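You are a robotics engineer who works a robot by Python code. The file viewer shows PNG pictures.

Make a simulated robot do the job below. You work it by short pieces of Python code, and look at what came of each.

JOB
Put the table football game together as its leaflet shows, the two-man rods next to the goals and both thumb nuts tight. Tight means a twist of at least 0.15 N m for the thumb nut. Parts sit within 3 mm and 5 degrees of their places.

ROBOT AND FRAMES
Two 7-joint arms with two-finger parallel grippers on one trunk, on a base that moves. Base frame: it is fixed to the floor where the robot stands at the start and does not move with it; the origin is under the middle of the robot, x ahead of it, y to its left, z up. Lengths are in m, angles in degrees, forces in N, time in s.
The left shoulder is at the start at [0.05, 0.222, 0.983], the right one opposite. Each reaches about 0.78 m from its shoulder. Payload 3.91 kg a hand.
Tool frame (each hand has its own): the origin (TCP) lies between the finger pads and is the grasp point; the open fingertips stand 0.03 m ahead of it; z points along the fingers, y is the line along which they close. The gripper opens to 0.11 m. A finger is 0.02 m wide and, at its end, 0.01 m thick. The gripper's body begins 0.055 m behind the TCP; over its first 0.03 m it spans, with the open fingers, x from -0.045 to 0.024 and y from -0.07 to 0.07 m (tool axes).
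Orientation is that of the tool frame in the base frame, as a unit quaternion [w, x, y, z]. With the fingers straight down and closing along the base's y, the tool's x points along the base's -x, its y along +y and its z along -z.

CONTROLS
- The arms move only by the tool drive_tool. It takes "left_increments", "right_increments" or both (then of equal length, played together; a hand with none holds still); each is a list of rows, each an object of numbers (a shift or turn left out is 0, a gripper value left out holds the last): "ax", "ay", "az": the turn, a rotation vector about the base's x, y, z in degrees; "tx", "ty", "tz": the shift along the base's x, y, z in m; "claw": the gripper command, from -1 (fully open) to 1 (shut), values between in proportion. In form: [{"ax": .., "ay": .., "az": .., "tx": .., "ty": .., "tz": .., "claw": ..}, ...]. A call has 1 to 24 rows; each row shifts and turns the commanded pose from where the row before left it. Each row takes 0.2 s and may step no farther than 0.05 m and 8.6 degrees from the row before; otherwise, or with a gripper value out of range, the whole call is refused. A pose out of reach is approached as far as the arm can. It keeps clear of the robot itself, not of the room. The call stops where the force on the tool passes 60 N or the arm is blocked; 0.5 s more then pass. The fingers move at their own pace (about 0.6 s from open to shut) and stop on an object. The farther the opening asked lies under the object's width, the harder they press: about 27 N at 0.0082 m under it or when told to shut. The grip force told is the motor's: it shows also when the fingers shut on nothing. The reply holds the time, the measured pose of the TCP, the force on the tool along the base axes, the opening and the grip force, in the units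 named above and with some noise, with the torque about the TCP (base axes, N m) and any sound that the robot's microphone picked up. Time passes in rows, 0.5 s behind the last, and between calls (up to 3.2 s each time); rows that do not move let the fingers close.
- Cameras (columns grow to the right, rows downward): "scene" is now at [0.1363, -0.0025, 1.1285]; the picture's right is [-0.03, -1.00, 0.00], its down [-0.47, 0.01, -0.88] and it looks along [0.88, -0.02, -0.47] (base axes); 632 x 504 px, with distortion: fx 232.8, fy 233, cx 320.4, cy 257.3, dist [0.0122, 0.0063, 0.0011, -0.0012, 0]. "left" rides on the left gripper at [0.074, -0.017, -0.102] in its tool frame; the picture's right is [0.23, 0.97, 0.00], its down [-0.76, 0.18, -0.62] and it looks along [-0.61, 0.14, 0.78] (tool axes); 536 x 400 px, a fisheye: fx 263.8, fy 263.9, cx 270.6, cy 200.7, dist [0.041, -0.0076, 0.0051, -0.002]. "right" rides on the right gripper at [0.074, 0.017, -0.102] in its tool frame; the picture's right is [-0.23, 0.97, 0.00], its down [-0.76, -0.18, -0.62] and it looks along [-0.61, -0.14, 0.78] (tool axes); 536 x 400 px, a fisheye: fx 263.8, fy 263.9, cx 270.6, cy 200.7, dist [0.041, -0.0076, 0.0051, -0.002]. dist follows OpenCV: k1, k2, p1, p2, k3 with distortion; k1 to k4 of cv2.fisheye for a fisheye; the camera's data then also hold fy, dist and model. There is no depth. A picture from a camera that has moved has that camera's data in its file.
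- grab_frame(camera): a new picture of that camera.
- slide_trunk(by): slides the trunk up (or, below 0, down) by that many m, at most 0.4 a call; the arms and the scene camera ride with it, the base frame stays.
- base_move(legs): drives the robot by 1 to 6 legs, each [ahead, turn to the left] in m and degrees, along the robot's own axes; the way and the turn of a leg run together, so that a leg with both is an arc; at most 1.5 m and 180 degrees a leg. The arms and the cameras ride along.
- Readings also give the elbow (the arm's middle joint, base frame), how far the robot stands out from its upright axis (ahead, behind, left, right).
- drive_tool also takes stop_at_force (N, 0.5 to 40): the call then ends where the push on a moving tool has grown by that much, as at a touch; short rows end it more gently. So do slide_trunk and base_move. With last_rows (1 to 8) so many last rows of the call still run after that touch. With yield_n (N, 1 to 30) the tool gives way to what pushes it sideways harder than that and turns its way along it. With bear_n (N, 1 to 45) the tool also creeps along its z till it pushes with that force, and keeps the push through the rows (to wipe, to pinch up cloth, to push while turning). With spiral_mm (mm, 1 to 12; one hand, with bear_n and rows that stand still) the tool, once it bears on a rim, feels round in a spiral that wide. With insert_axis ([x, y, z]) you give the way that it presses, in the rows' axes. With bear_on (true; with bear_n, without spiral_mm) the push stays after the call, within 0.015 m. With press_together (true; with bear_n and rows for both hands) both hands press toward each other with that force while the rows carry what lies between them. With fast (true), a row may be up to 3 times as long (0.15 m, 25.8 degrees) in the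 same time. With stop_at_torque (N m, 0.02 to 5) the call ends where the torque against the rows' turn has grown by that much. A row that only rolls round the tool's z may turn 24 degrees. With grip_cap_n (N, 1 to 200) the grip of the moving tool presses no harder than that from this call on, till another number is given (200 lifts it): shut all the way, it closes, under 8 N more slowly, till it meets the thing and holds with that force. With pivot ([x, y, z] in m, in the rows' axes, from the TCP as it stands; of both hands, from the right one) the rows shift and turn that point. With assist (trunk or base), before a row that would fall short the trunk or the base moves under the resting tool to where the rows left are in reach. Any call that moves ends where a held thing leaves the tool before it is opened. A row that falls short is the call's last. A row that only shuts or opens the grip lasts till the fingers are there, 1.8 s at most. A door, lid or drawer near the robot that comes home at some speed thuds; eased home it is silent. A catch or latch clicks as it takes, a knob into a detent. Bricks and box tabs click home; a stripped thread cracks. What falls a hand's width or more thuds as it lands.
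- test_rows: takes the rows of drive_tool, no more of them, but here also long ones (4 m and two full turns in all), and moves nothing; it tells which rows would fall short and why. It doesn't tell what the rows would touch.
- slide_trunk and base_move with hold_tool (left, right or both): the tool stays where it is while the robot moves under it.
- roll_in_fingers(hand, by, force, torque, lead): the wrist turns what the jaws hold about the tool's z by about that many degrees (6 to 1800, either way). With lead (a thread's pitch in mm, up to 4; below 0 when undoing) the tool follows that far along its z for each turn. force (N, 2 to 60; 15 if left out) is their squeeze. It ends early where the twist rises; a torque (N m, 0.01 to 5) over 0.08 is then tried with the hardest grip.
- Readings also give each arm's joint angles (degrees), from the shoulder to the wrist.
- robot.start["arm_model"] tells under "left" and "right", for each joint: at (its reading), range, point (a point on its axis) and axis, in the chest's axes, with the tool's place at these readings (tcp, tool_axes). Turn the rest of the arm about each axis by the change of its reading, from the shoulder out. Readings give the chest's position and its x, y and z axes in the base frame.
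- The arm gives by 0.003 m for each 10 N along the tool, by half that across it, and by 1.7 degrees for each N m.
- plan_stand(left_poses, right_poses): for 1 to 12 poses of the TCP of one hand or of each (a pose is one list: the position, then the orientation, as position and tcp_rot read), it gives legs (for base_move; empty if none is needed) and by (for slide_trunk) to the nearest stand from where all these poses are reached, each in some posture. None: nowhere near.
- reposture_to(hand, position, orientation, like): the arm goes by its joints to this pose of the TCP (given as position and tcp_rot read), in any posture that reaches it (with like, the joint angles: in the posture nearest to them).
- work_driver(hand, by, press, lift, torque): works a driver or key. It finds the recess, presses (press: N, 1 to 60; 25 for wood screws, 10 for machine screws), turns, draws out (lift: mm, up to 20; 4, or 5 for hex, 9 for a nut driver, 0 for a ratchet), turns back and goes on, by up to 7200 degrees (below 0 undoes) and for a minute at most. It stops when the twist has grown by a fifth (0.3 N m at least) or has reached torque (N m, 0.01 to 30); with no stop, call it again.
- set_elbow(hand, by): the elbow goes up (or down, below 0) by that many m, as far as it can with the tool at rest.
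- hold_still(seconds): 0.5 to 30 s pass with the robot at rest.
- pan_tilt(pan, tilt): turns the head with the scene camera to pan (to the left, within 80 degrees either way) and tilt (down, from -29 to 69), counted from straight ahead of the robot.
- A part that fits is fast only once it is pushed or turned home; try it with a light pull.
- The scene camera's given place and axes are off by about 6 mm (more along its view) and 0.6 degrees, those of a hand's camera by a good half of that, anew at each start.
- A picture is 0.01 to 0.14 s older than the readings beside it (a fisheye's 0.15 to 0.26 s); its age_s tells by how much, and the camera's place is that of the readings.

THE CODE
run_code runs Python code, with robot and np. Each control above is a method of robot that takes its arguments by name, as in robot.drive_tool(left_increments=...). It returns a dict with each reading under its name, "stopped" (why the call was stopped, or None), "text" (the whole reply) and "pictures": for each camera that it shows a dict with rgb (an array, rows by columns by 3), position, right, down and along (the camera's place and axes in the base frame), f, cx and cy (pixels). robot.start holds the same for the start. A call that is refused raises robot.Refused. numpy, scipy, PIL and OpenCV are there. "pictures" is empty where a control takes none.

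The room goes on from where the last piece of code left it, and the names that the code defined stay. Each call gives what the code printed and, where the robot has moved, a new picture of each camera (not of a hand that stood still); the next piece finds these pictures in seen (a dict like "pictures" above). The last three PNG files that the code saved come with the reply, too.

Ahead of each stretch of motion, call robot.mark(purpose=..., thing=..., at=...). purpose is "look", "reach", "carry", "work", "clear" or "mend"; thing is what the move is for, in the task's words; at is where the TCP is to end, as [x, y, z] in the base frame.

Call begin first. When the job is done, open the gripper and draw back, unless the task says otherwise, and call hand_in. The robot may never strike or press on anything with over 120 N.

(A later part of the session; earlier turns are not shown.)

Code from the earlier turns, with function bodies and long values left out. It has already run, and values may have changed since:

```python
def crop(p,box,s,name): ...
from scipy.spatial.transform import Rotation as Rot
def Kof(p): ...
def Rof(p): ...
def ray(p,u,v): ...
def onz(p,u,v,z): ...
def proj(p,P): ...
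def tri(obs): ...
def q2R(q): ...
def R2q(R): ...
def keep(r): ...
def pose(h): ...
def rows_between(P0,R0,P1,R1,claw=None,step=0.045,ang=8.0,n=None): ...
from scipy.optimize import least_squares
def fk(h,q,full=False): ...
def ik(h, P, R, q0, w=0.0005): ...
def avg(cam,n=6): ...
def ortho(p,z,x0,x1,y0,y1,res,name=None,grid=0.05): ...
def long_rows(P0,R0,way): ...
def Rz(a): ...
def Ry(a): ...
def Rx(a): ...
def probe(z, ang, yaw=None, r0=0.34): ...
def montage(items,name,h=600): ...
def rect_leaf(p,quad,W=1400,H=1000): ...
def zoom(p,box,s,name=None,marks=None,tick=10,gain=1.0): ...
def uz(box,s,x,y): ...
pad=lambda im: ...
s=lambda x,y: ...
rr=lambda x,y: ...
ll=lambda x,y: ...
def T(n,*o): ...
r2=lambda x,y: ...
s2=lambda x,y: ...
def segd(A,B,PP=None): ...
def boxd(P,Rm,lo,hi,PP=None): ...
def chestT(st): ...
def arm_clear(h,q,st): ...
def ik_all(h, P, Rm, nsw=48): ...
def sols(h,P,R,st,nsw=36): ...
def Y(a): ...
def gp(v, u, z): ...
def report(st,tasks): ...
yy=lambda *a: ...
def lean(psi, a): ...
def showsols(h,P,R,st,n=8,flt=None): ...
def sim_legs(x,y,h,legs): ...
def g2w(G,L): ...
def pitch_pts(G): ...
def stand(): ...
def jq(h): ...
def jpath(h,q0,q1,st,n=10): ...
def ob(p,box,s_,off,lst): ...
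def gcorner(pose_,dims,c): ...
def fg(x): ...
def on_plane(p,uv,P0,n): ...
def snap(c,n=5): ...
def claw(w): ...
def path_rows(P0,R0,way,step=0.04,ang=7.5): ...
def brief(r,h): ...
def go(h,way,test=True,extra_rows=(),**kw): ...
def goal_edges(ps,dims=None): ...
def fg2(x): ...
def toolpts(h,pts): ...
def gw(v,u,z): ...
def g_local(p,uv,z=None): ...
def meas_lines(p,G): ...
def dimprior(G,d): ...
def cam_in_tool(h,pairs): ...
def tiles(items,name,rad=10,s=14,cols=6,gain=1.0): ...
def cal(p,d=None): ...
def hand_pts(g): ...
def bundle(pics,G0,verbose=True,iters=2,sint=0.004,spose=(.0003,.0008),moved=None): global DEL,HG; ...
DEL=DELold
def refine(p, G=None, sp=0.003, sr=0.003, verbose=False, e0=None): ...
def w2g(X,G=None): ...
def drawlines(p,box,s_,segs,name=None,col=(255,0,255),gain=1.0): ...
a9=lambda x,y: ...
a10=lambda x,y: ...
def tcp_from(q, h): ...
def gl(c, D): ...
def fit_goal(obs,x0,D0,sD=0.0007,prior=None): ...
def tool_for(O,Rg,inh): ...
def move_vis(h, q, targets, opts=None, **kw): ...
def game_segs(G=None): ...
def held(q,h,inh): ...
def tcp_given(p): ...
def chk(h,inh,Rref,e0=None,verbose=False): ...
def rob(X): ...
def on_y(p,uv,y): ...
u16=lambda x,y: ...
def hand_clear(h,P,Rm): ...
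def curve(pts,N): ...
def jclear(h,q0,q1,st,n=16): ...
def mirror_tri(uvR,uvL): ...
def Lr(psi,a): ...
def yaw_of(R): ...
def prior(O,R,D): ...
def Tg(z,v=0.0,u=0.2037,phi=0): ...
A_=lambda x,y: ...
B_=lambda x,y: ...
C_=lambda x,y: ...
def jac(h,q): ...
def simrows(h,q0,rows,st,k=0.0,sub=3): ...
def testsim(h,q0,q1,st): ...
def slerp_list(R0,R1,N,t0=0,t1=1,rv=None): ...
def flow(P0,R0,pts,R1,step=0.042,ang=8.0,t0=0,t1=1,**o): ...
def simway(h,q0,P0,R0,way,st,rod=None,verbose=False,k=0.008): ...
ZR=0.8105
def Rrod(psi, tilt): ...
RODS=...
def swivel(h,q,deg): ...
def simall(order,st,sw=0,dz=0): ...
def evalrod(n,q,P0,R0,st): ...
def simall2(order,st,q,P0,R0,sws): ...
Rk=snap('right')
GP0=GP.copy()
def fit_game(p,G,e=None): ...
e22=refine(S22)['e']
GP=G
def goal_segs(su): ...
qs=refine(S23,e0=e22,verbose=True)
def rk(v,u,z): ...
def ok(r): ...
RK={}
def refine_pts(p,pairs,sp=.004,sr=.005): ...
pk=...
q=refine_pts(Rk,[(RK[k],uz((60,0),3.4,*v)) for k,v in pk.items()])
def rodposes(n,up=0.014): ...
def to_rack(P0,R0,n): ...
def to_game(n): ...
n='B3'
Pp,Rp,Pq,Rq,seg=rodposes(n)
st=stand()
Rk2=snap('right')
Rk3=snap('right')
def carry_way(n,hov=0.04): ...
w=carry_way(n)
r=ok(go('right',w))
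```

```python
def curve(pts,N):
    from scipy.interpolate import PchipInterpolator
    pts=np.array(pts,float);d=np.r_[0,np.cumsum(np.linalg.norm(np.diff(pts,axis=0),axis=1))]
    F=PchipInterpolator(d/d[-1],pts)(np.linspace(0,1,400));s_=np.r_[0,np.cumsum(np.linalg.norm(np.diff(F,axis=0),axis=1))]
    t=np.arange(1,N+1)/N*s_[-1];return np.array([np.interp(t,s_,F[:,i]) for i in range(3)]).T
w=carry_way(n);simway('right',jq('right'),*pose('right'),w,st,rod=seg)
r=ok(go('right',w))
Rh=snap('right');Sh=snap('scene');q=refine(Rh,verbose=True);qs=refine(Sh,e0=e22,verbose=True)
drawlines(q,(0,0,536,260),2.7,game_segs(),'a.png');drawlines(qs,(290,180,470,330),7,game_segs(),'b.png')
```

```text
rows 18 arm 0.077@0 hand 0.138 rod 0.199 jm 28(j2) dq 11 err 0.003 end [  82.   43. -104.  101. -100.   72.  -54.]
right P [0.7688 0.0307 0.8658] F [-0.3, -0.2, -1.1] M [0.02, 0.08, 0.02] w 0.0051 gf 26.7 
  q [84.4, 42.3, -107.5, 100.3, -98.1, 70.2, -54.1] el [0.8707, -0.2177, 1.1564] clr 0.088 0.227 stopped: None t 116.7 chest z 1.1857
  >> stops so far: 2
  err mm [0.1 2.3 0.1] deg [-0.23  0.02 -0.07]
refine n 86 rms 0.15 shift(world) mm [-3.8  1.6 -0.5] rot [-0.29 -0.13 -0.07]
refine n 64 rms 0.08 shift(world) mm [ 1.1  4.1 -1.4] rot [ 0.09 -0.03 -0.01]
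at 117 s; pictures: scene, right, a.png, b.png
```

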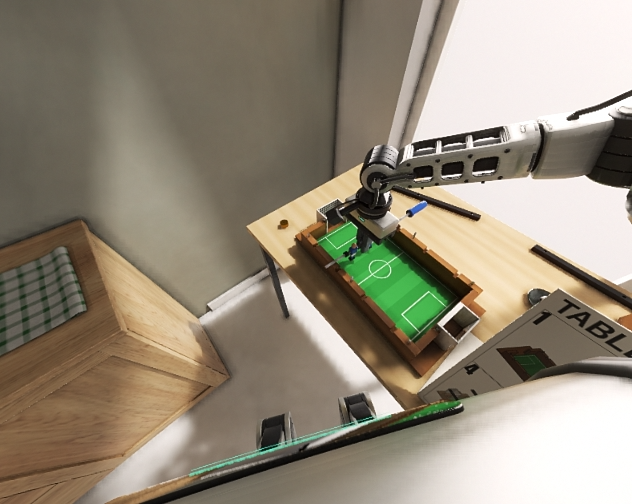

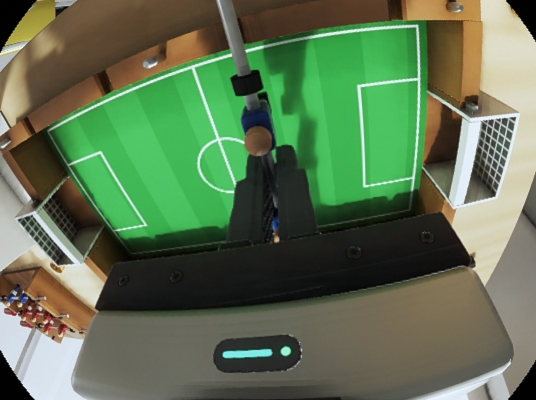

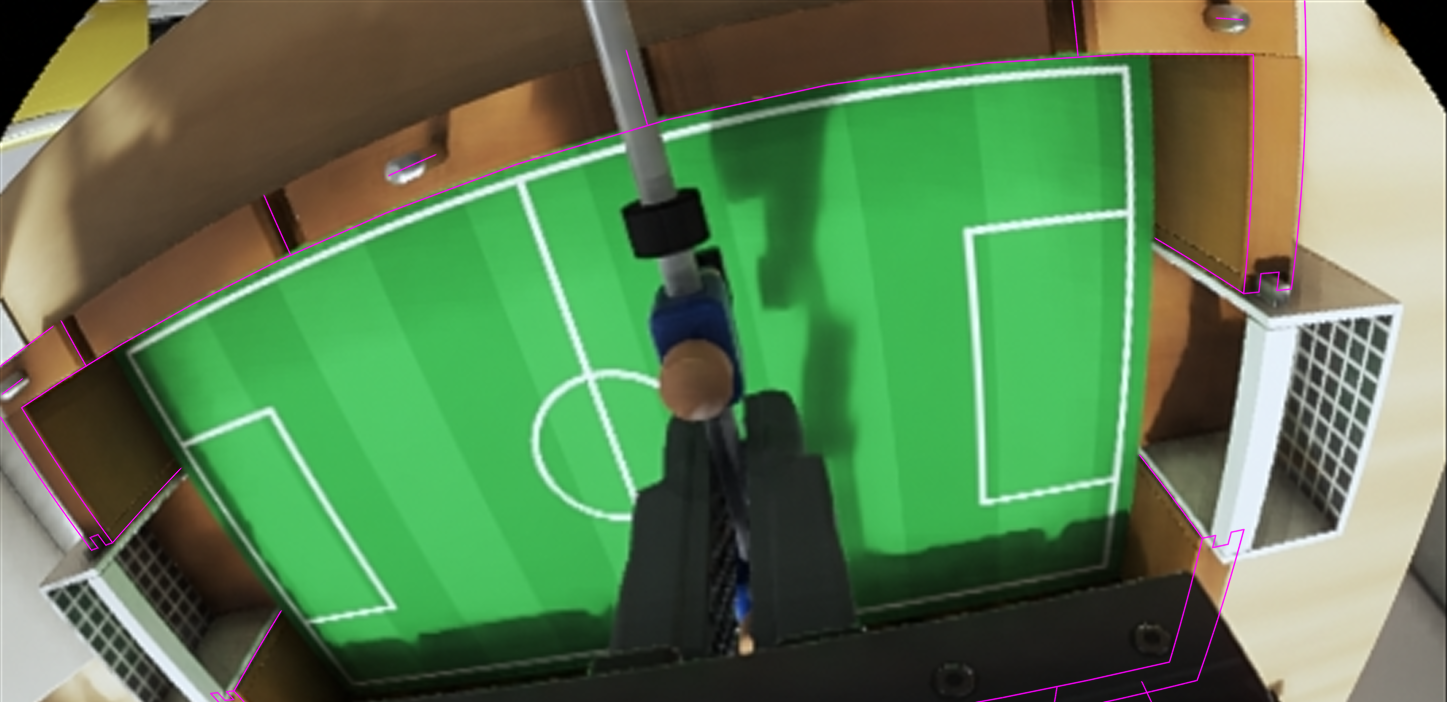

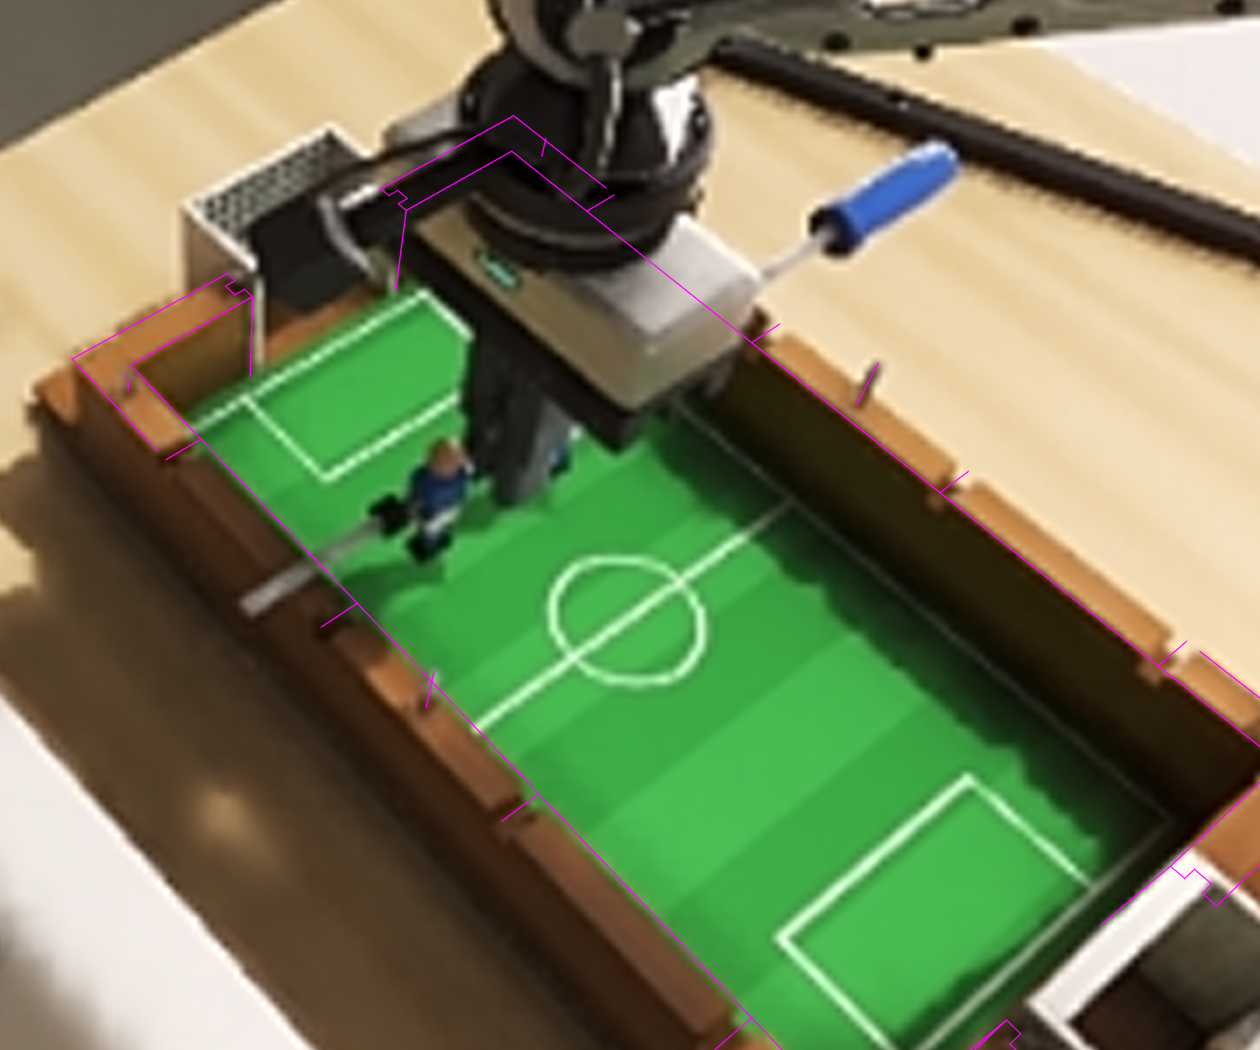

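```python
def fit_rod(q,h,obs,axobs,O0,R0):
    Pt,Rt=tcp_from(q,h)
    def f(x):
        R=Rot.from_rotvec(x[3:6])*R0;O=x[:3]
        res=[(proj(p,O+R.apply(X))[0]-uv)/sg for p,uv,X,sg in obs]
        for p,uv in axobs:
            d=ray(p,*uv);a=R.apply([1,0,0]);nn=np.cross(d,a);nn/=np.linalg.norm(nn);res.append([(O-p['position'])@nn/0.0003])
        a=Rt.inv().apply(R.apply([1,0,0]));o=Rt.inv().apply(O-Pt)
        res.append([a[1]/0.006,(o[1]-a[1]*o[0]/a[0])/0.0007])
        return np.concatenate(res)
    s_=least_squares(f,np.r_[O0,0,0,0],x_scale=1e-3,loss='soft_l1',f_scale=2);x=s_.x
    R=Rot.from_rotvec(x[3:6])*R0;print('res',s_.fun.round(1))
    inh=(Rt.inv().apply(x[:3]-Pt),Rt.inv()*R)
    print('rod in game mm',(w2g(x[:3])*1e3).round(1),'rot(own axes)',(R0.inv()*R).as_rotvec(degrees=True).round(2),'in tool',(inh[0]*1e3).round(1),inh[1].apply([1,0,0]))
    return inh
def Rslot(n): return Rz(GP[3]+(0 if n[0]=='R' else 180))
H=lambda x,y:np.array([x,y])/2.7;Sx=lambda x,y:np.array(uz((290,180),7,x,y))
obs=[(q,H(666,222),[.08,0,0],.5),(q,H(697,379),[.058,0,.016],.5),(qs,Sx(250,607),[.14,0,0],.6),(qs,Sx(390,514),[.08,0,0],.5),(qs,Sx(446,455),[.058,0,.016],.5),(qs,Sx(828,232),[-.138,0,0],.7),(qs,Sx(945,160),[-.2,0,0],.7)]
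INH=fit_rod(q,'right',obs,[(q,H(606,0))],g2w(GP,[0,.045,.082])[0],Rslot(n))
for uv in[(1064,30),(281,222)]: print(w2g(onz(q,*H(*uv),GP[2]+.044)))
```

```text
res [ 0.6 -0.3  0.   0.4 -1.1  0.7 -0.1  0.9 -0.5 -0.   1.3 -0.2 -0.5  0.3 -0.6 -0.  -0.3]
rod in game mm [-5.1 48.3 83.5] rot(own axes) [ 1.34  0.48 -0.23] in tool [-27.4  -0.2  12.3] [ 1.     -0.      0.0029]
[-0.1044  0.1343  0.044 ]
[-0.1071 -0.0464  0.044 ]
at 117 s; pictures: none, as the robot has not moved
```

```python
def Tr(n,z,dv=0,du=0): return tool_for(g2w(GP,[dv,RODS[n]['u']+du,z])[0],Rslot(n),INH)
r=ok(move_vis('right',q,[Tr(n,0.068),Tr(n,0.054)],[dict(n=2),dict(n=2)]))
q=chk('right',INH,Rslot(n),q['e'])
```

```text
right P [0.7734 0.0257 0.8365] F [0.2, -0.3, -1.1] M [0.04, 0.12, -0.02] w 0.0051 gf 26.9 
  q [80.9, 42.7, -108.6, 98.8, -101.5, 65.8, -54.6] el [0.8694, -0.2224, 1.1448] clr 0.078 0.222 stopped: None t 117.8 chest z 1.1857
  >> stops so far: 2
  err mm [ 0.1 -0.5  0. ] deg [-0.24 -0.12 -0.23]
held in game mm [ 0.1 44.4 55. ] [ 0.19 -0.25 -0.17] n 83
at 118 s; pictures: scene, right
```

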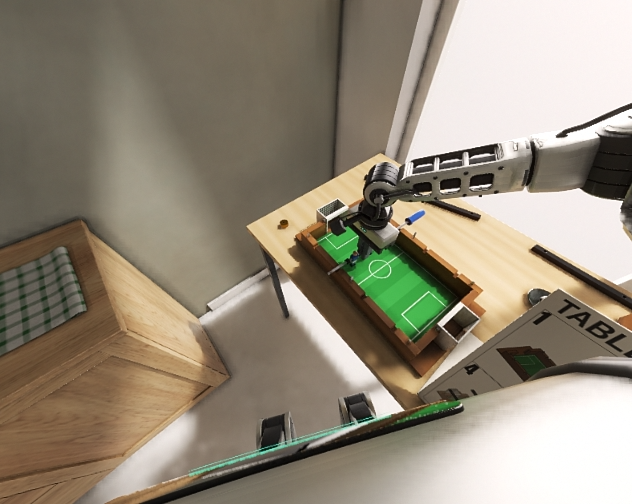

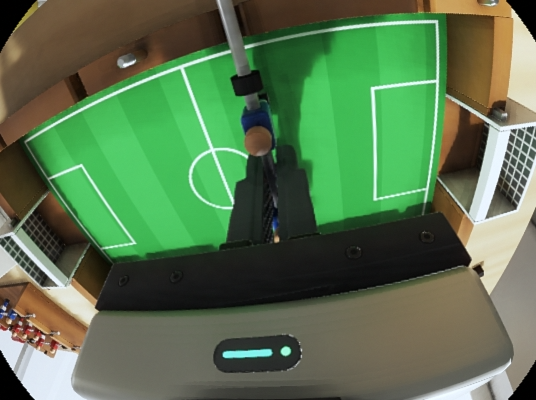

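```python
r=move_vis('right',q,[Tr(n,0.046),Tr(n,0.037)],[dict(n=3),dict(n=5)],stop_at_force=2.5)
q=chk('right',INH,Rslot(n),q['e'])
Sh=snap('scene');qs=refine(Sh,e0=e22,verbose=True)
drawlines(q,(150,0,380,170),5,game_segs(),'a.png',gain=1.3);zoom(qs,(310,195,440,295),10,'b.png',gain=1.2)
```

```text
right P [0.7739 0.0271 0.821 ] F [-0.1, -1.2, 0.6] M [-0.04, -0.1, -0.03] w 0.0051 gf 27.3 
  q [79.3, 41.9, -109.0, 97.0, -102.5, 64.5, -55.2] el [0.8695, -0.2195, 1.134] clr 0.073 0.223 stopped: stopped in row 8 (right hand): the force on the tool changed by as much as was asked; the commanded pose now lies on the row's line, as far along as the tool got t 119.9 chest z 1.1857
  >> stops so far: 2
  >> stopped in row 8 (right hand): the force on the tool changed by as much as was asked; the commanded pose now lies on the row's line, as far along as the tool got
  err mm [0.5 0.9 2.4] deg [ 0.14 -0.4   0.29]
held in game mm [ 0.3 45.4 40. ] [ 0.15 -0.46  0.29] n 84
refine n 62 rms 0.07 shift(world) mm [ 1.2  4.2 -1.5] rot [ 0.09 -0.02 -0.02]
at 120 s; pictures: scene, right, a.png, b.png
```

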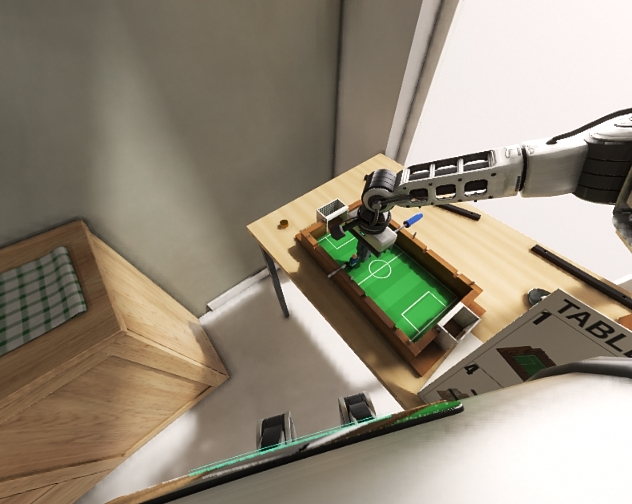

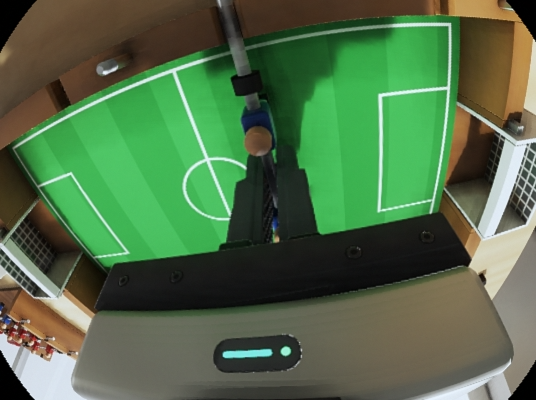

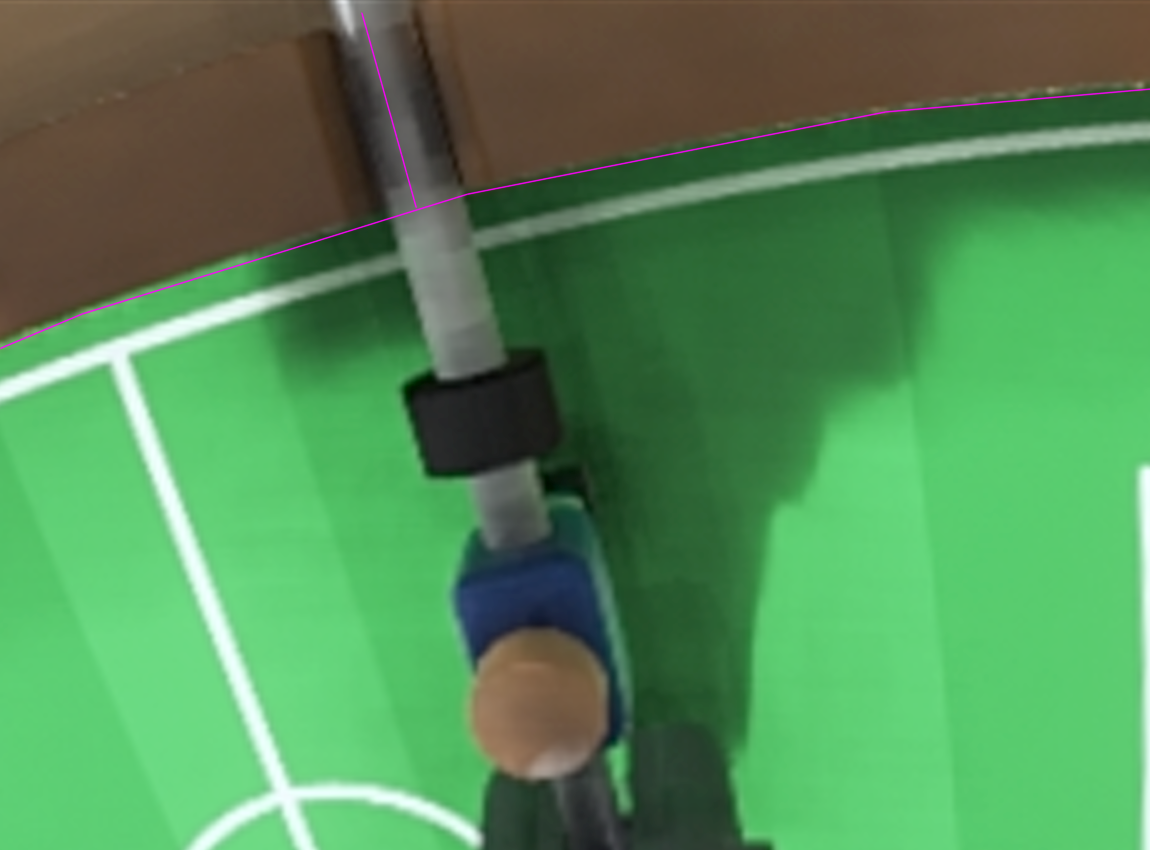

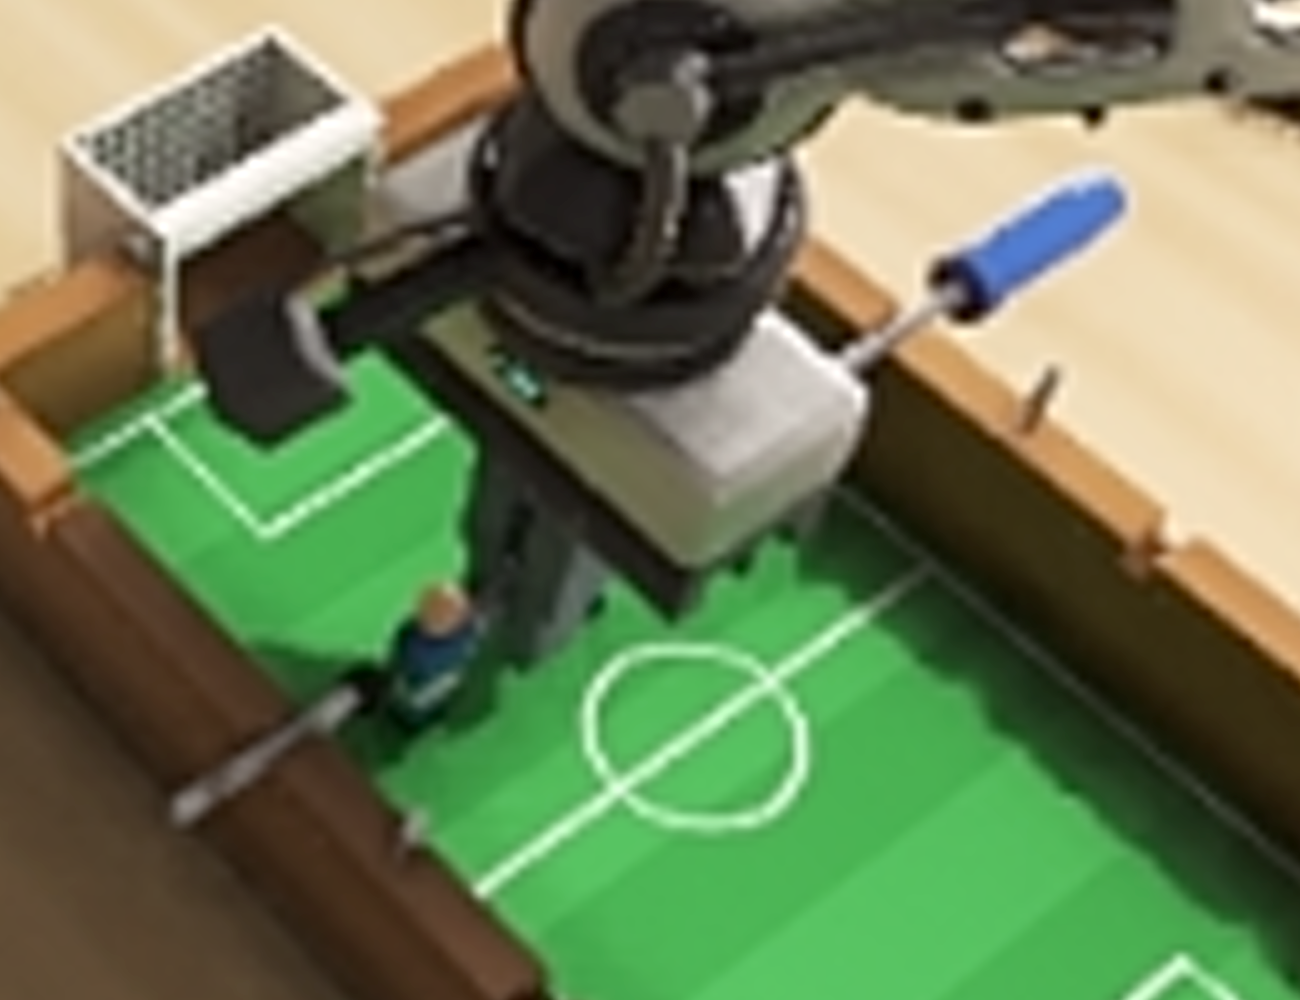

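```python
def to_rack(P0,R0,n):
    Pp,Rp,Pq,Rq,seg=rodposes(n);g0=w2g(P0,GP0);pre=Pp-Rp.apply([0,0,0.075])
    return flow(P0,R0,[rk(.08,min(g0[1],0.1)-0.06,.95),rk(.23,-.33,.965),pre],Rp,step=0.044),[(Pp,Rp,dict(step=.02))]
def to_game(n):
    Pp,Rp,Pq,Rq,seg=rodposes(n);up=Pp+[0,0,0.07]
    return [(up,Rp,dict(step=.025))]+flow(up,Rp,[rk(max(.22,RODS[n]['v']-.04),-.40,.94),rk(.2,-.20,.96),rk(.10,(RODS[n]['u']-.12)/2+0.02,.95),Pq+[0,0,.08],Pq+[0,0,.04]],Rq,t0=.3,t1=.92),[(Pq,Rq,dict(step=.02))]
RODS['R2'].update(tilt=-12,s=0.005);RODS['R3'].update(tilt=-18,s=0.029);RODS['B2'].update(tilt=-25,s=0.005)
st=stand();P0,R0=pose('right');w=[(P0+[0,0,.06],R0,dict(n=2))];qq=simway('right',jq('right'),P0,R0,w,st)
simall2(['R2','R3','B2'],st,qq,w[-1][0],R0,[0,0,0])
```

```text
rows 2 arm 0.083@0 hand 0.221 rod 9.000 jm 39(j3) dq 3 err 0.002 end [  86.   45. -106.  103.  -98.   71.  -55.]
R2
rows 17 arm 0.087@16 hand 0.128 rod 9.000 jm 22(j6) dq 12 err 0.002 end [  96.  115. -115.   54.  -81.   85.  -90.]
rows 4 arm 0.063@3 hand 0.227 rod 9.000 jm 12(j3) dq 6 err 0.002 end [ 108.  115. -135.   51.  -77.   75.  -91.]
rows 22 arm 0.072@21 hand 0.148 rod 0.046 jm 20(j3) dq 14 err 0.002 end [  78.   39.  -98.   85. -104.   63.  116.]
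rows 3 arm 0.059@2 hand 0.283 rod 0.367 jm 48(j3) dq 2 err 0.002 end [  74.   37.  -99.   81. -106.   59.  116.]
R3
rows 17 arm 0.086@0 hand 0.157 rod 9.000 jm 26(j6) dq 13 err 0.002 end [  83.  120. -112.   70.  -74.   83.  -82.]
rows 4 arm 0.080@3 hand 0.184 rod 9.000 jm 17(j3) dq 5 err 0.002 end [  90.  118. -130.   69.  -71.   71.  -82.]
rows 22 arm 0.041@21 hand 0.088 rod 0.013 jm 17(j4) dq 18 err 0.002 end [  65.   76.  -93.  124. -121.   56.  123.]
rows 2 arm 0.027@1 hand 0.083 rod 0.188 jm 22(j4) dq 3 err 0.002 end [  61.   72.  -95.  119. -127.   51.  125.]
B2
rows 14 arm 0.059@0 hand 0.065 rod 9.000 jm 14(j4) dq 20 err 0.002 end [  76.  123. -115.   73.  -67.   82.  -85.]
rows 4 arm 0.074@3 hand 0.146 rod 9.000 jm 16(j3) dq 4 err 0.002 end [  82.  121. -131.   75.  -66.   71.  -85.]
rows 21 arm 0.049@20 hand 0.075 rod 0.095 jm 7(j6) dq 9 err 0.002 end [ 63.  62. -89. 117. -98.  97. -57.]
rows 3 arm 0.037@2 hand 0.080 rod 0.097 jm 20(j6) dq 2 err 0.002 end [  60.   59.  -92.  112. -103.   92.  -58.]
at 120 s; pictures: none, as the robot has not moved
```

```python
def release_and_go(nxt,w_open=0.024):
    P0,R0=pose('right');up=P0-R0.apply([0,0,0.06])
    robot.mark(purpose='clear',thing='rod (in its notches)',at=up.tolist())
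    ok(go('right',[(P0,R0,dict(claw=claw(w_open),n=2)),(P0-R0.apply([0,0,0.02]),R0,dict(n=1)),(up,R0,dict(n=1))]))
    Pp=rodposes(nxt)[0];w=to_rack(*pose('right'),nxt)[0];simway('right',jq('right'),*pose('right'),w,stand())
    robot.mark(purpose='reach',thing={'R':'red','B':'blue'}[nxt[0]]+{'2':' two','3':' three'}[nxt[1]]+'-man rod',at=Pp.tolist())
    return ok(go('right',w))
n='R2';r=release_and_go(n)
Rk=snap('right');zoom(Rk,(60,0,480,260),3.4,'a.png',marks=proj(cal(Rk),[RK[k] for k in RK if k[:2]!='B3']))
Sh=snap('scene');qs=refine(Sh,e0=e22,verbose=True);zoom(qs,(310,195,440,295),10,'b.png',gain=1.2)
```

```text
right P [0.7728 0.0248 0.8815] F [0.7, -0.5, 0.5] M [0.02, 0.01, 0.0] w 0.0239 gf 0.1 
  q [85.3, 45.4, -105.7, 102.9, -97.7, 71.2, -55.4] el [0.8733, -0.2322, 1.1624] clr 0.091 0.220 stopped: None t 121.4 chest z 1.1857
  >> stops so far: 2
  err mm [-1.1 -1.3  0.5] deg [ 0.04  0.46 -0.22]
rows 17 arm 0.089@16 hand 0.129 rod 9.000 jm 23(j6) dq 12 err 0.002 end [  96.  115. -115.   54.  -80.   85.  -90.]
right P [ 0.9859 -0.5958  0.898 ] F [0.7, 0.4, -0.3] M [0.0, -0.02, 0.02] w 0.0239 gf 0.1 
  q [99.5, 116.4, -114.0, 54.6, -84.2, 87.0, -89.3] el [0.749, -0.5533, 1.1574] clr 0.080 0.227 stopped: None t 125.3 chest z 1.1849
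  >> stops so far: 2
  err mm [1.1 2.  0.4] deg [-0.01  0.04  0.04]
refine n 70 rms 0.06 shift(world) mm [ 1.2  4.  -1.4] rot [ 0.1  -0.03 -0.02]
at 125 s; pictures: scene, right, a.png, b.png
```

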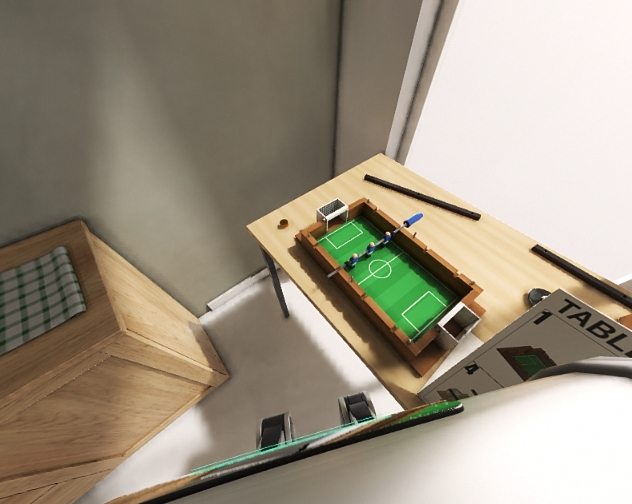

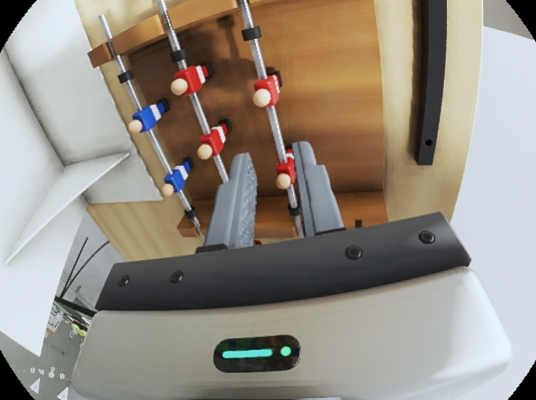

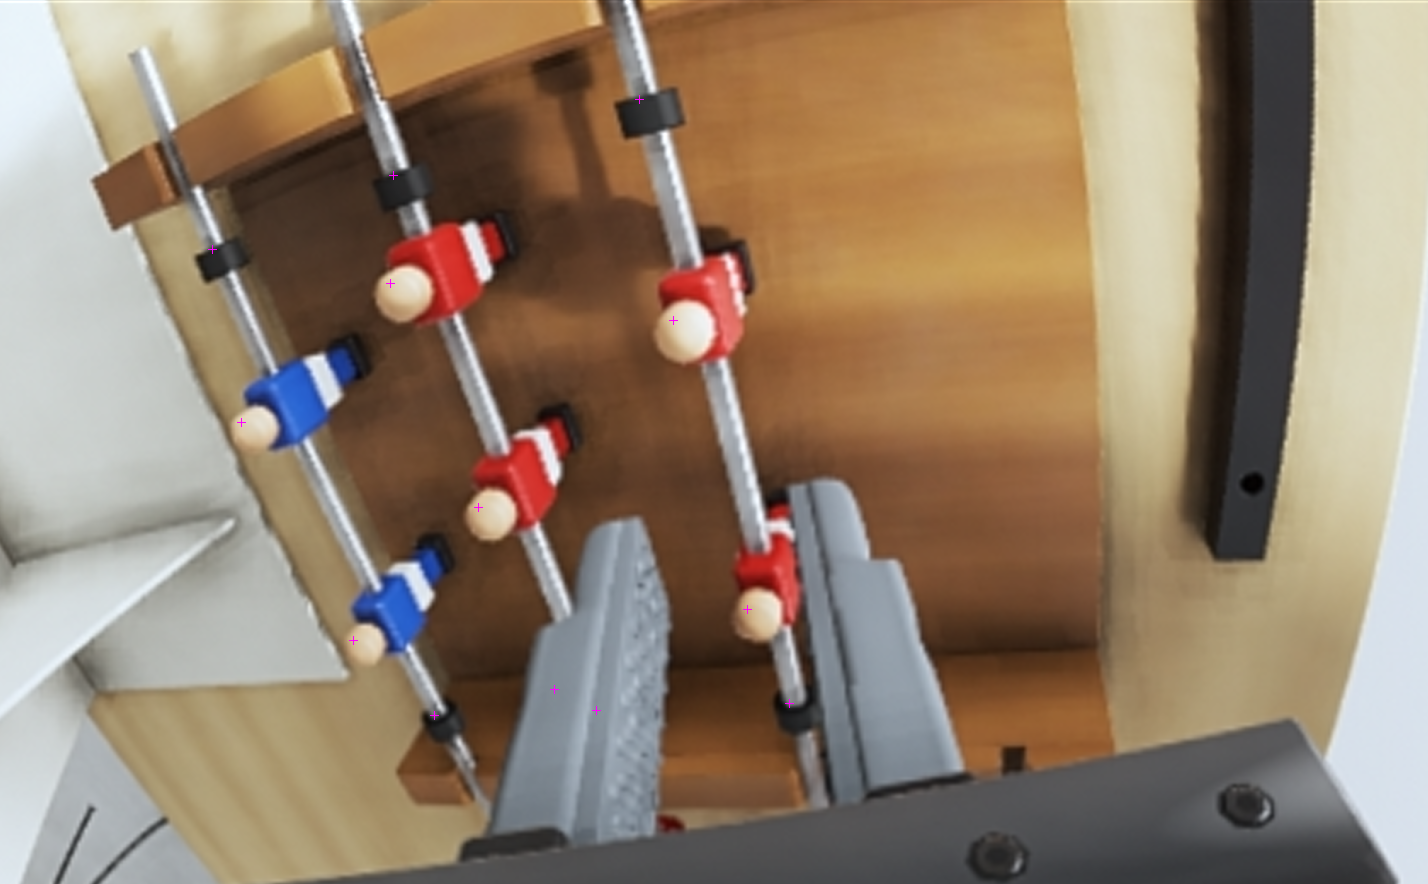

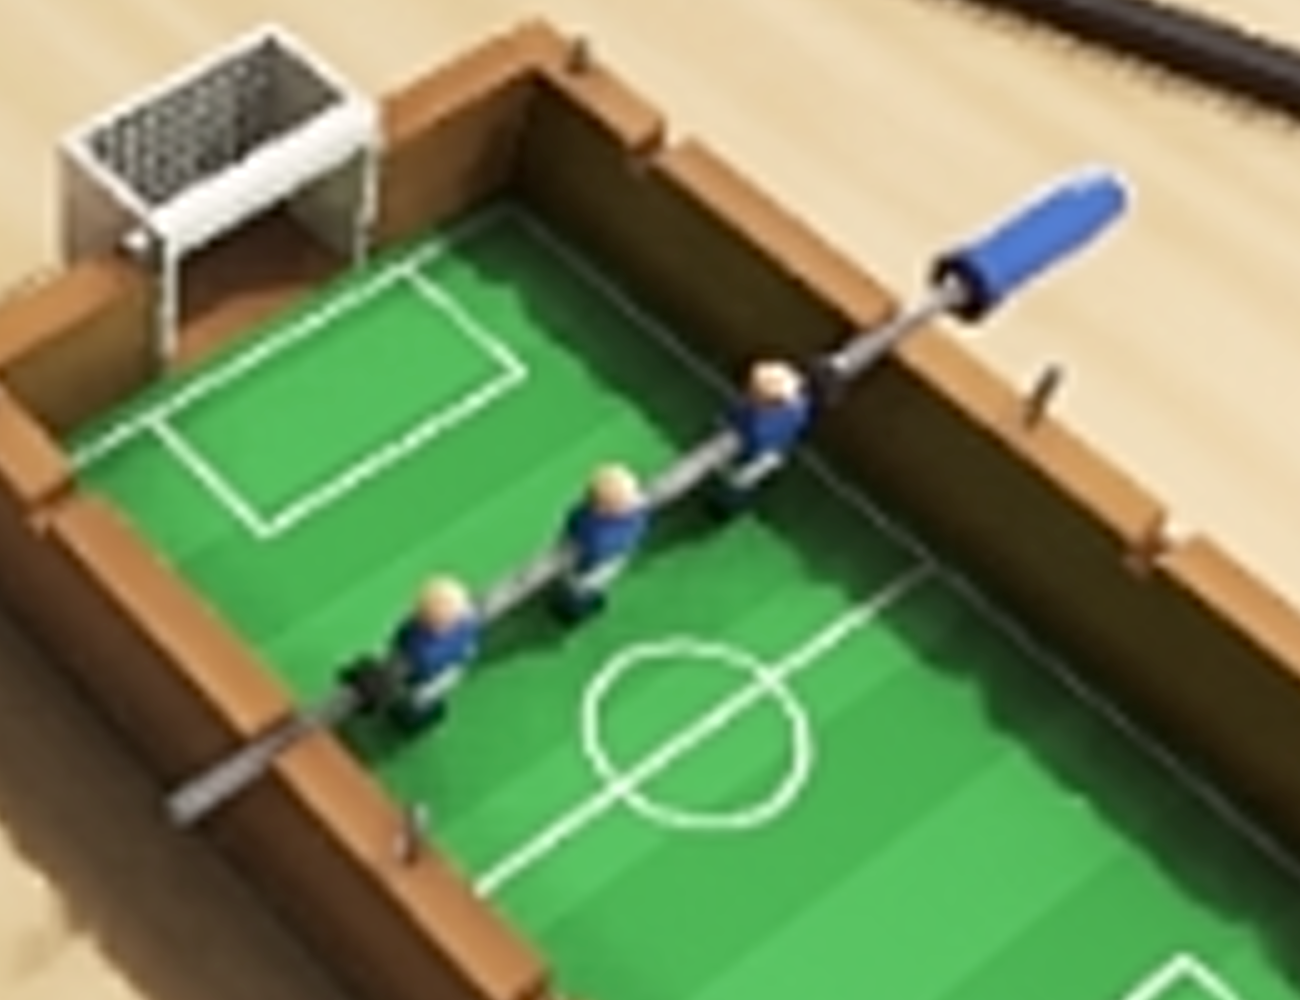

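```python
def pick_rod(n,pk):
    q=refine_pts(Rk,[(RK[k],uz((60,0),3.4,*v)) for k,v in pk.items()])
    Pp,Rp,Pq,Rq,seg=rodposes(n)
    ok(move_vis('right',q,[(Pp-Rp.apply([0,0,.035]),Rp),(Pp,Rp)],[dict(step=.021),dict(step=.012)]))
    p=snap('right',3);Pv,Rv=tcp_from(cal(p),'right')
    zoom(p,(150,0,400,260),3.5,'a.png',marks=proj(cal(p),[Pv+Rv.apply([x,0,.014]) for x in np.arange(-.02,.1,.01)]))
pick_rod(n,{'R2 c1':(650,112),'R2 h1':(685,331),'R2 h2':(759,613),'R2 c2':(798,712),'R3 c1':(403,188),'R3 h1':(403,293),'R3 h2':(491,514),'B2 c1':(222,259),'B2 h1':(256,428),'B2 h2':(365,644),'B2 c2':(442,722)})
```

```text
res [ 0.1 -0.1 -0.2 -0.1 -0.5  0.7 -0.1 -1.3  0.7 -0.7  0.1 -0.  -0.2  0.3  0.4 -0.2 -0.7  0.7 -0.3  0.7  0.6 -0.4] shift [-0.8  2.8  1.5] [ 0.07  0.   -0.22]
right P [ 0.9704 -0.599   0.8218] F [-0.5, 0.0, -0.1] M [0.03, -0.02, 0.02] w 0.0239 gf 0.1 
  q [111.8, 116.5, -134.3, 50.8, -82.3, 77.0, -91.6] el [0.7517, -0.5448, 1.126] clr 0.051 0.229 stopped: None t 126.9 chest z 1.1844
  >> stops so far: 2
  err mm [-0.4 -1.2 -0.3] deg [-0.12  0.04  0.15]
at 127 s; pictures: scene, right, a.png
```

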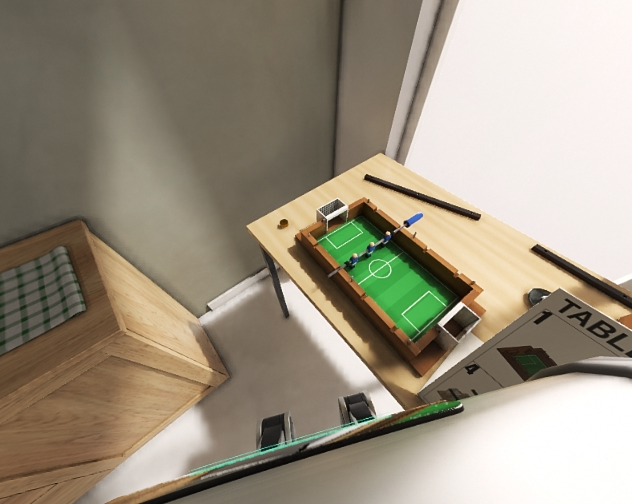

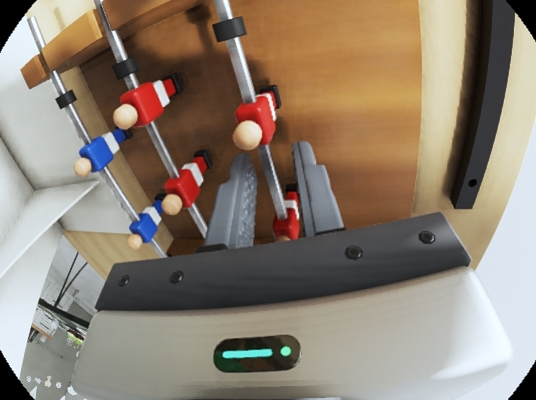

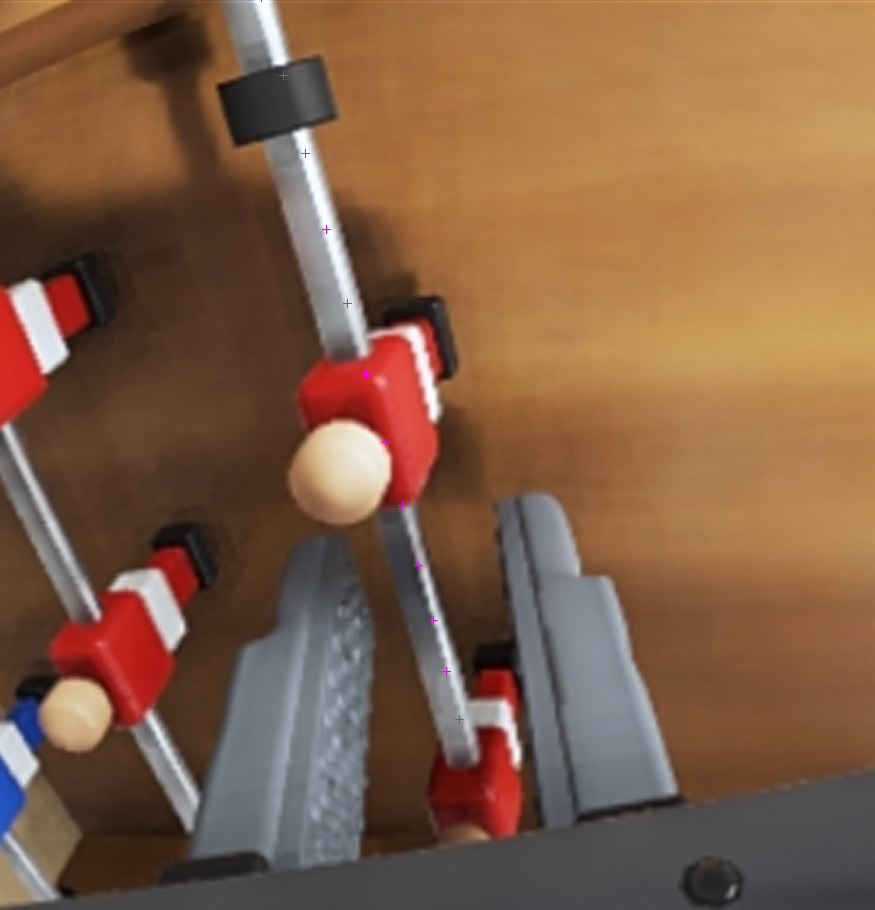

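```python
NAME=lambda n:{'R':'red','B':'blue'}[n[0]]+{'2':' two','3':' three'}[n[1]]+'-man rod'
def grip_lift(n):
    robot.mark(purpose='carry',thing=NAME(n),at=rodposes(n)[2].tolist())
    r=ok(robot.drive_tool(right_increments=[dict(claw=1.0),{},dict(tz=0.008),dict(tz=0.014),dict(tz=0.022),dict(tz=0.026)]));brief(r,'right')
    assert 0.003<r['right_gripper_width']<0.008
def carry_way(n,hov=0.035,mid=None,t0=.3,t1=.92):
    Pp,Rp,Pq,Rq,seg=rodposes(n);P,R=pose('right')
    mid=mid or [rk(max(.22,RODS[n]['v']-.04),-.40,.94),rk(.21,-.18,.96),rk(.12,(RODS[n]['u']-.12)/2+0.04,.95)]
    return flow(P,R,mid+[Pq+[0,0,hov+.045],Pq+[0,0,hov]],Rq,t0=t0,t1=t1)
def hover_pics():
    global Rh,Sh,q,qs
    Rh=snap('right');Sh=snap('scene');q=refine(Rh,verbose=True);qs=refine(Sh,e0=e22,verbose=True)
    drawlines(q,(130,0,430,260),4,game_segs(),'a.png');drawlines(qs,(270,180,490,390),6,game_segs(),'b.png',gain=1.2)
grip_lift(n);seg=rodposes(n)[4]
w=carry_way(n);simway('right',jq('right'),*pose('right'),w,stand(),rod=seg)
r=ok(go('right',w));hover_pics()
```

```text
right P [ 0.9716 -0.5998  0.8927] F [0.4, -0.3, -1.0] M [0.07, -0.01, 0.01] w 0.0051 gf 26.9 
  q [99.7, 119.9, -114.4, 59.3, -85.6, 85.8, -88.1] el [0.7358, -0.5643, 1.1583] clr 0.077 0.213 stopped: None t 128.9 chest z 1.1873
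  >> stops so far: 2
rows 20 arm 0.084@0 hand 0.155 rod 0.060 jm 24(j2) dq 15 err 0.002 end [  83.   37. -106.   85. -100.   58.  118.]
right P [0.8154 0.1082 0.8597] F [-1.0, 0.0, -1.6] M [0.01, -0.08, -0.01] w 0.0051 gf 26.8 
  q [84.8, 36.4, -109.7, 84.3, -97.8, 56.3, 117.2] el [0.8593, -0.1903, 1.1588] clr 0.091 0.286 stopped: None t 133.4 chest z 1.1878
  >> stops so far: 2
  err mm [-1.5 -0.3 -0.7] deg [-0.24  0.1   0.12]
refine n 56 rms 0.27 shift(world) mm [-1.6 -1.2  0.7] rot [-0.15  0.28 -0.16]
refine n 69 rms 0.06 shift(world) mm [ 1.5  4.1 -1.6] rot [ 0.1  -0.01 -0.01]
at 133 s; pictures: scene, right, a.png, b.png
```

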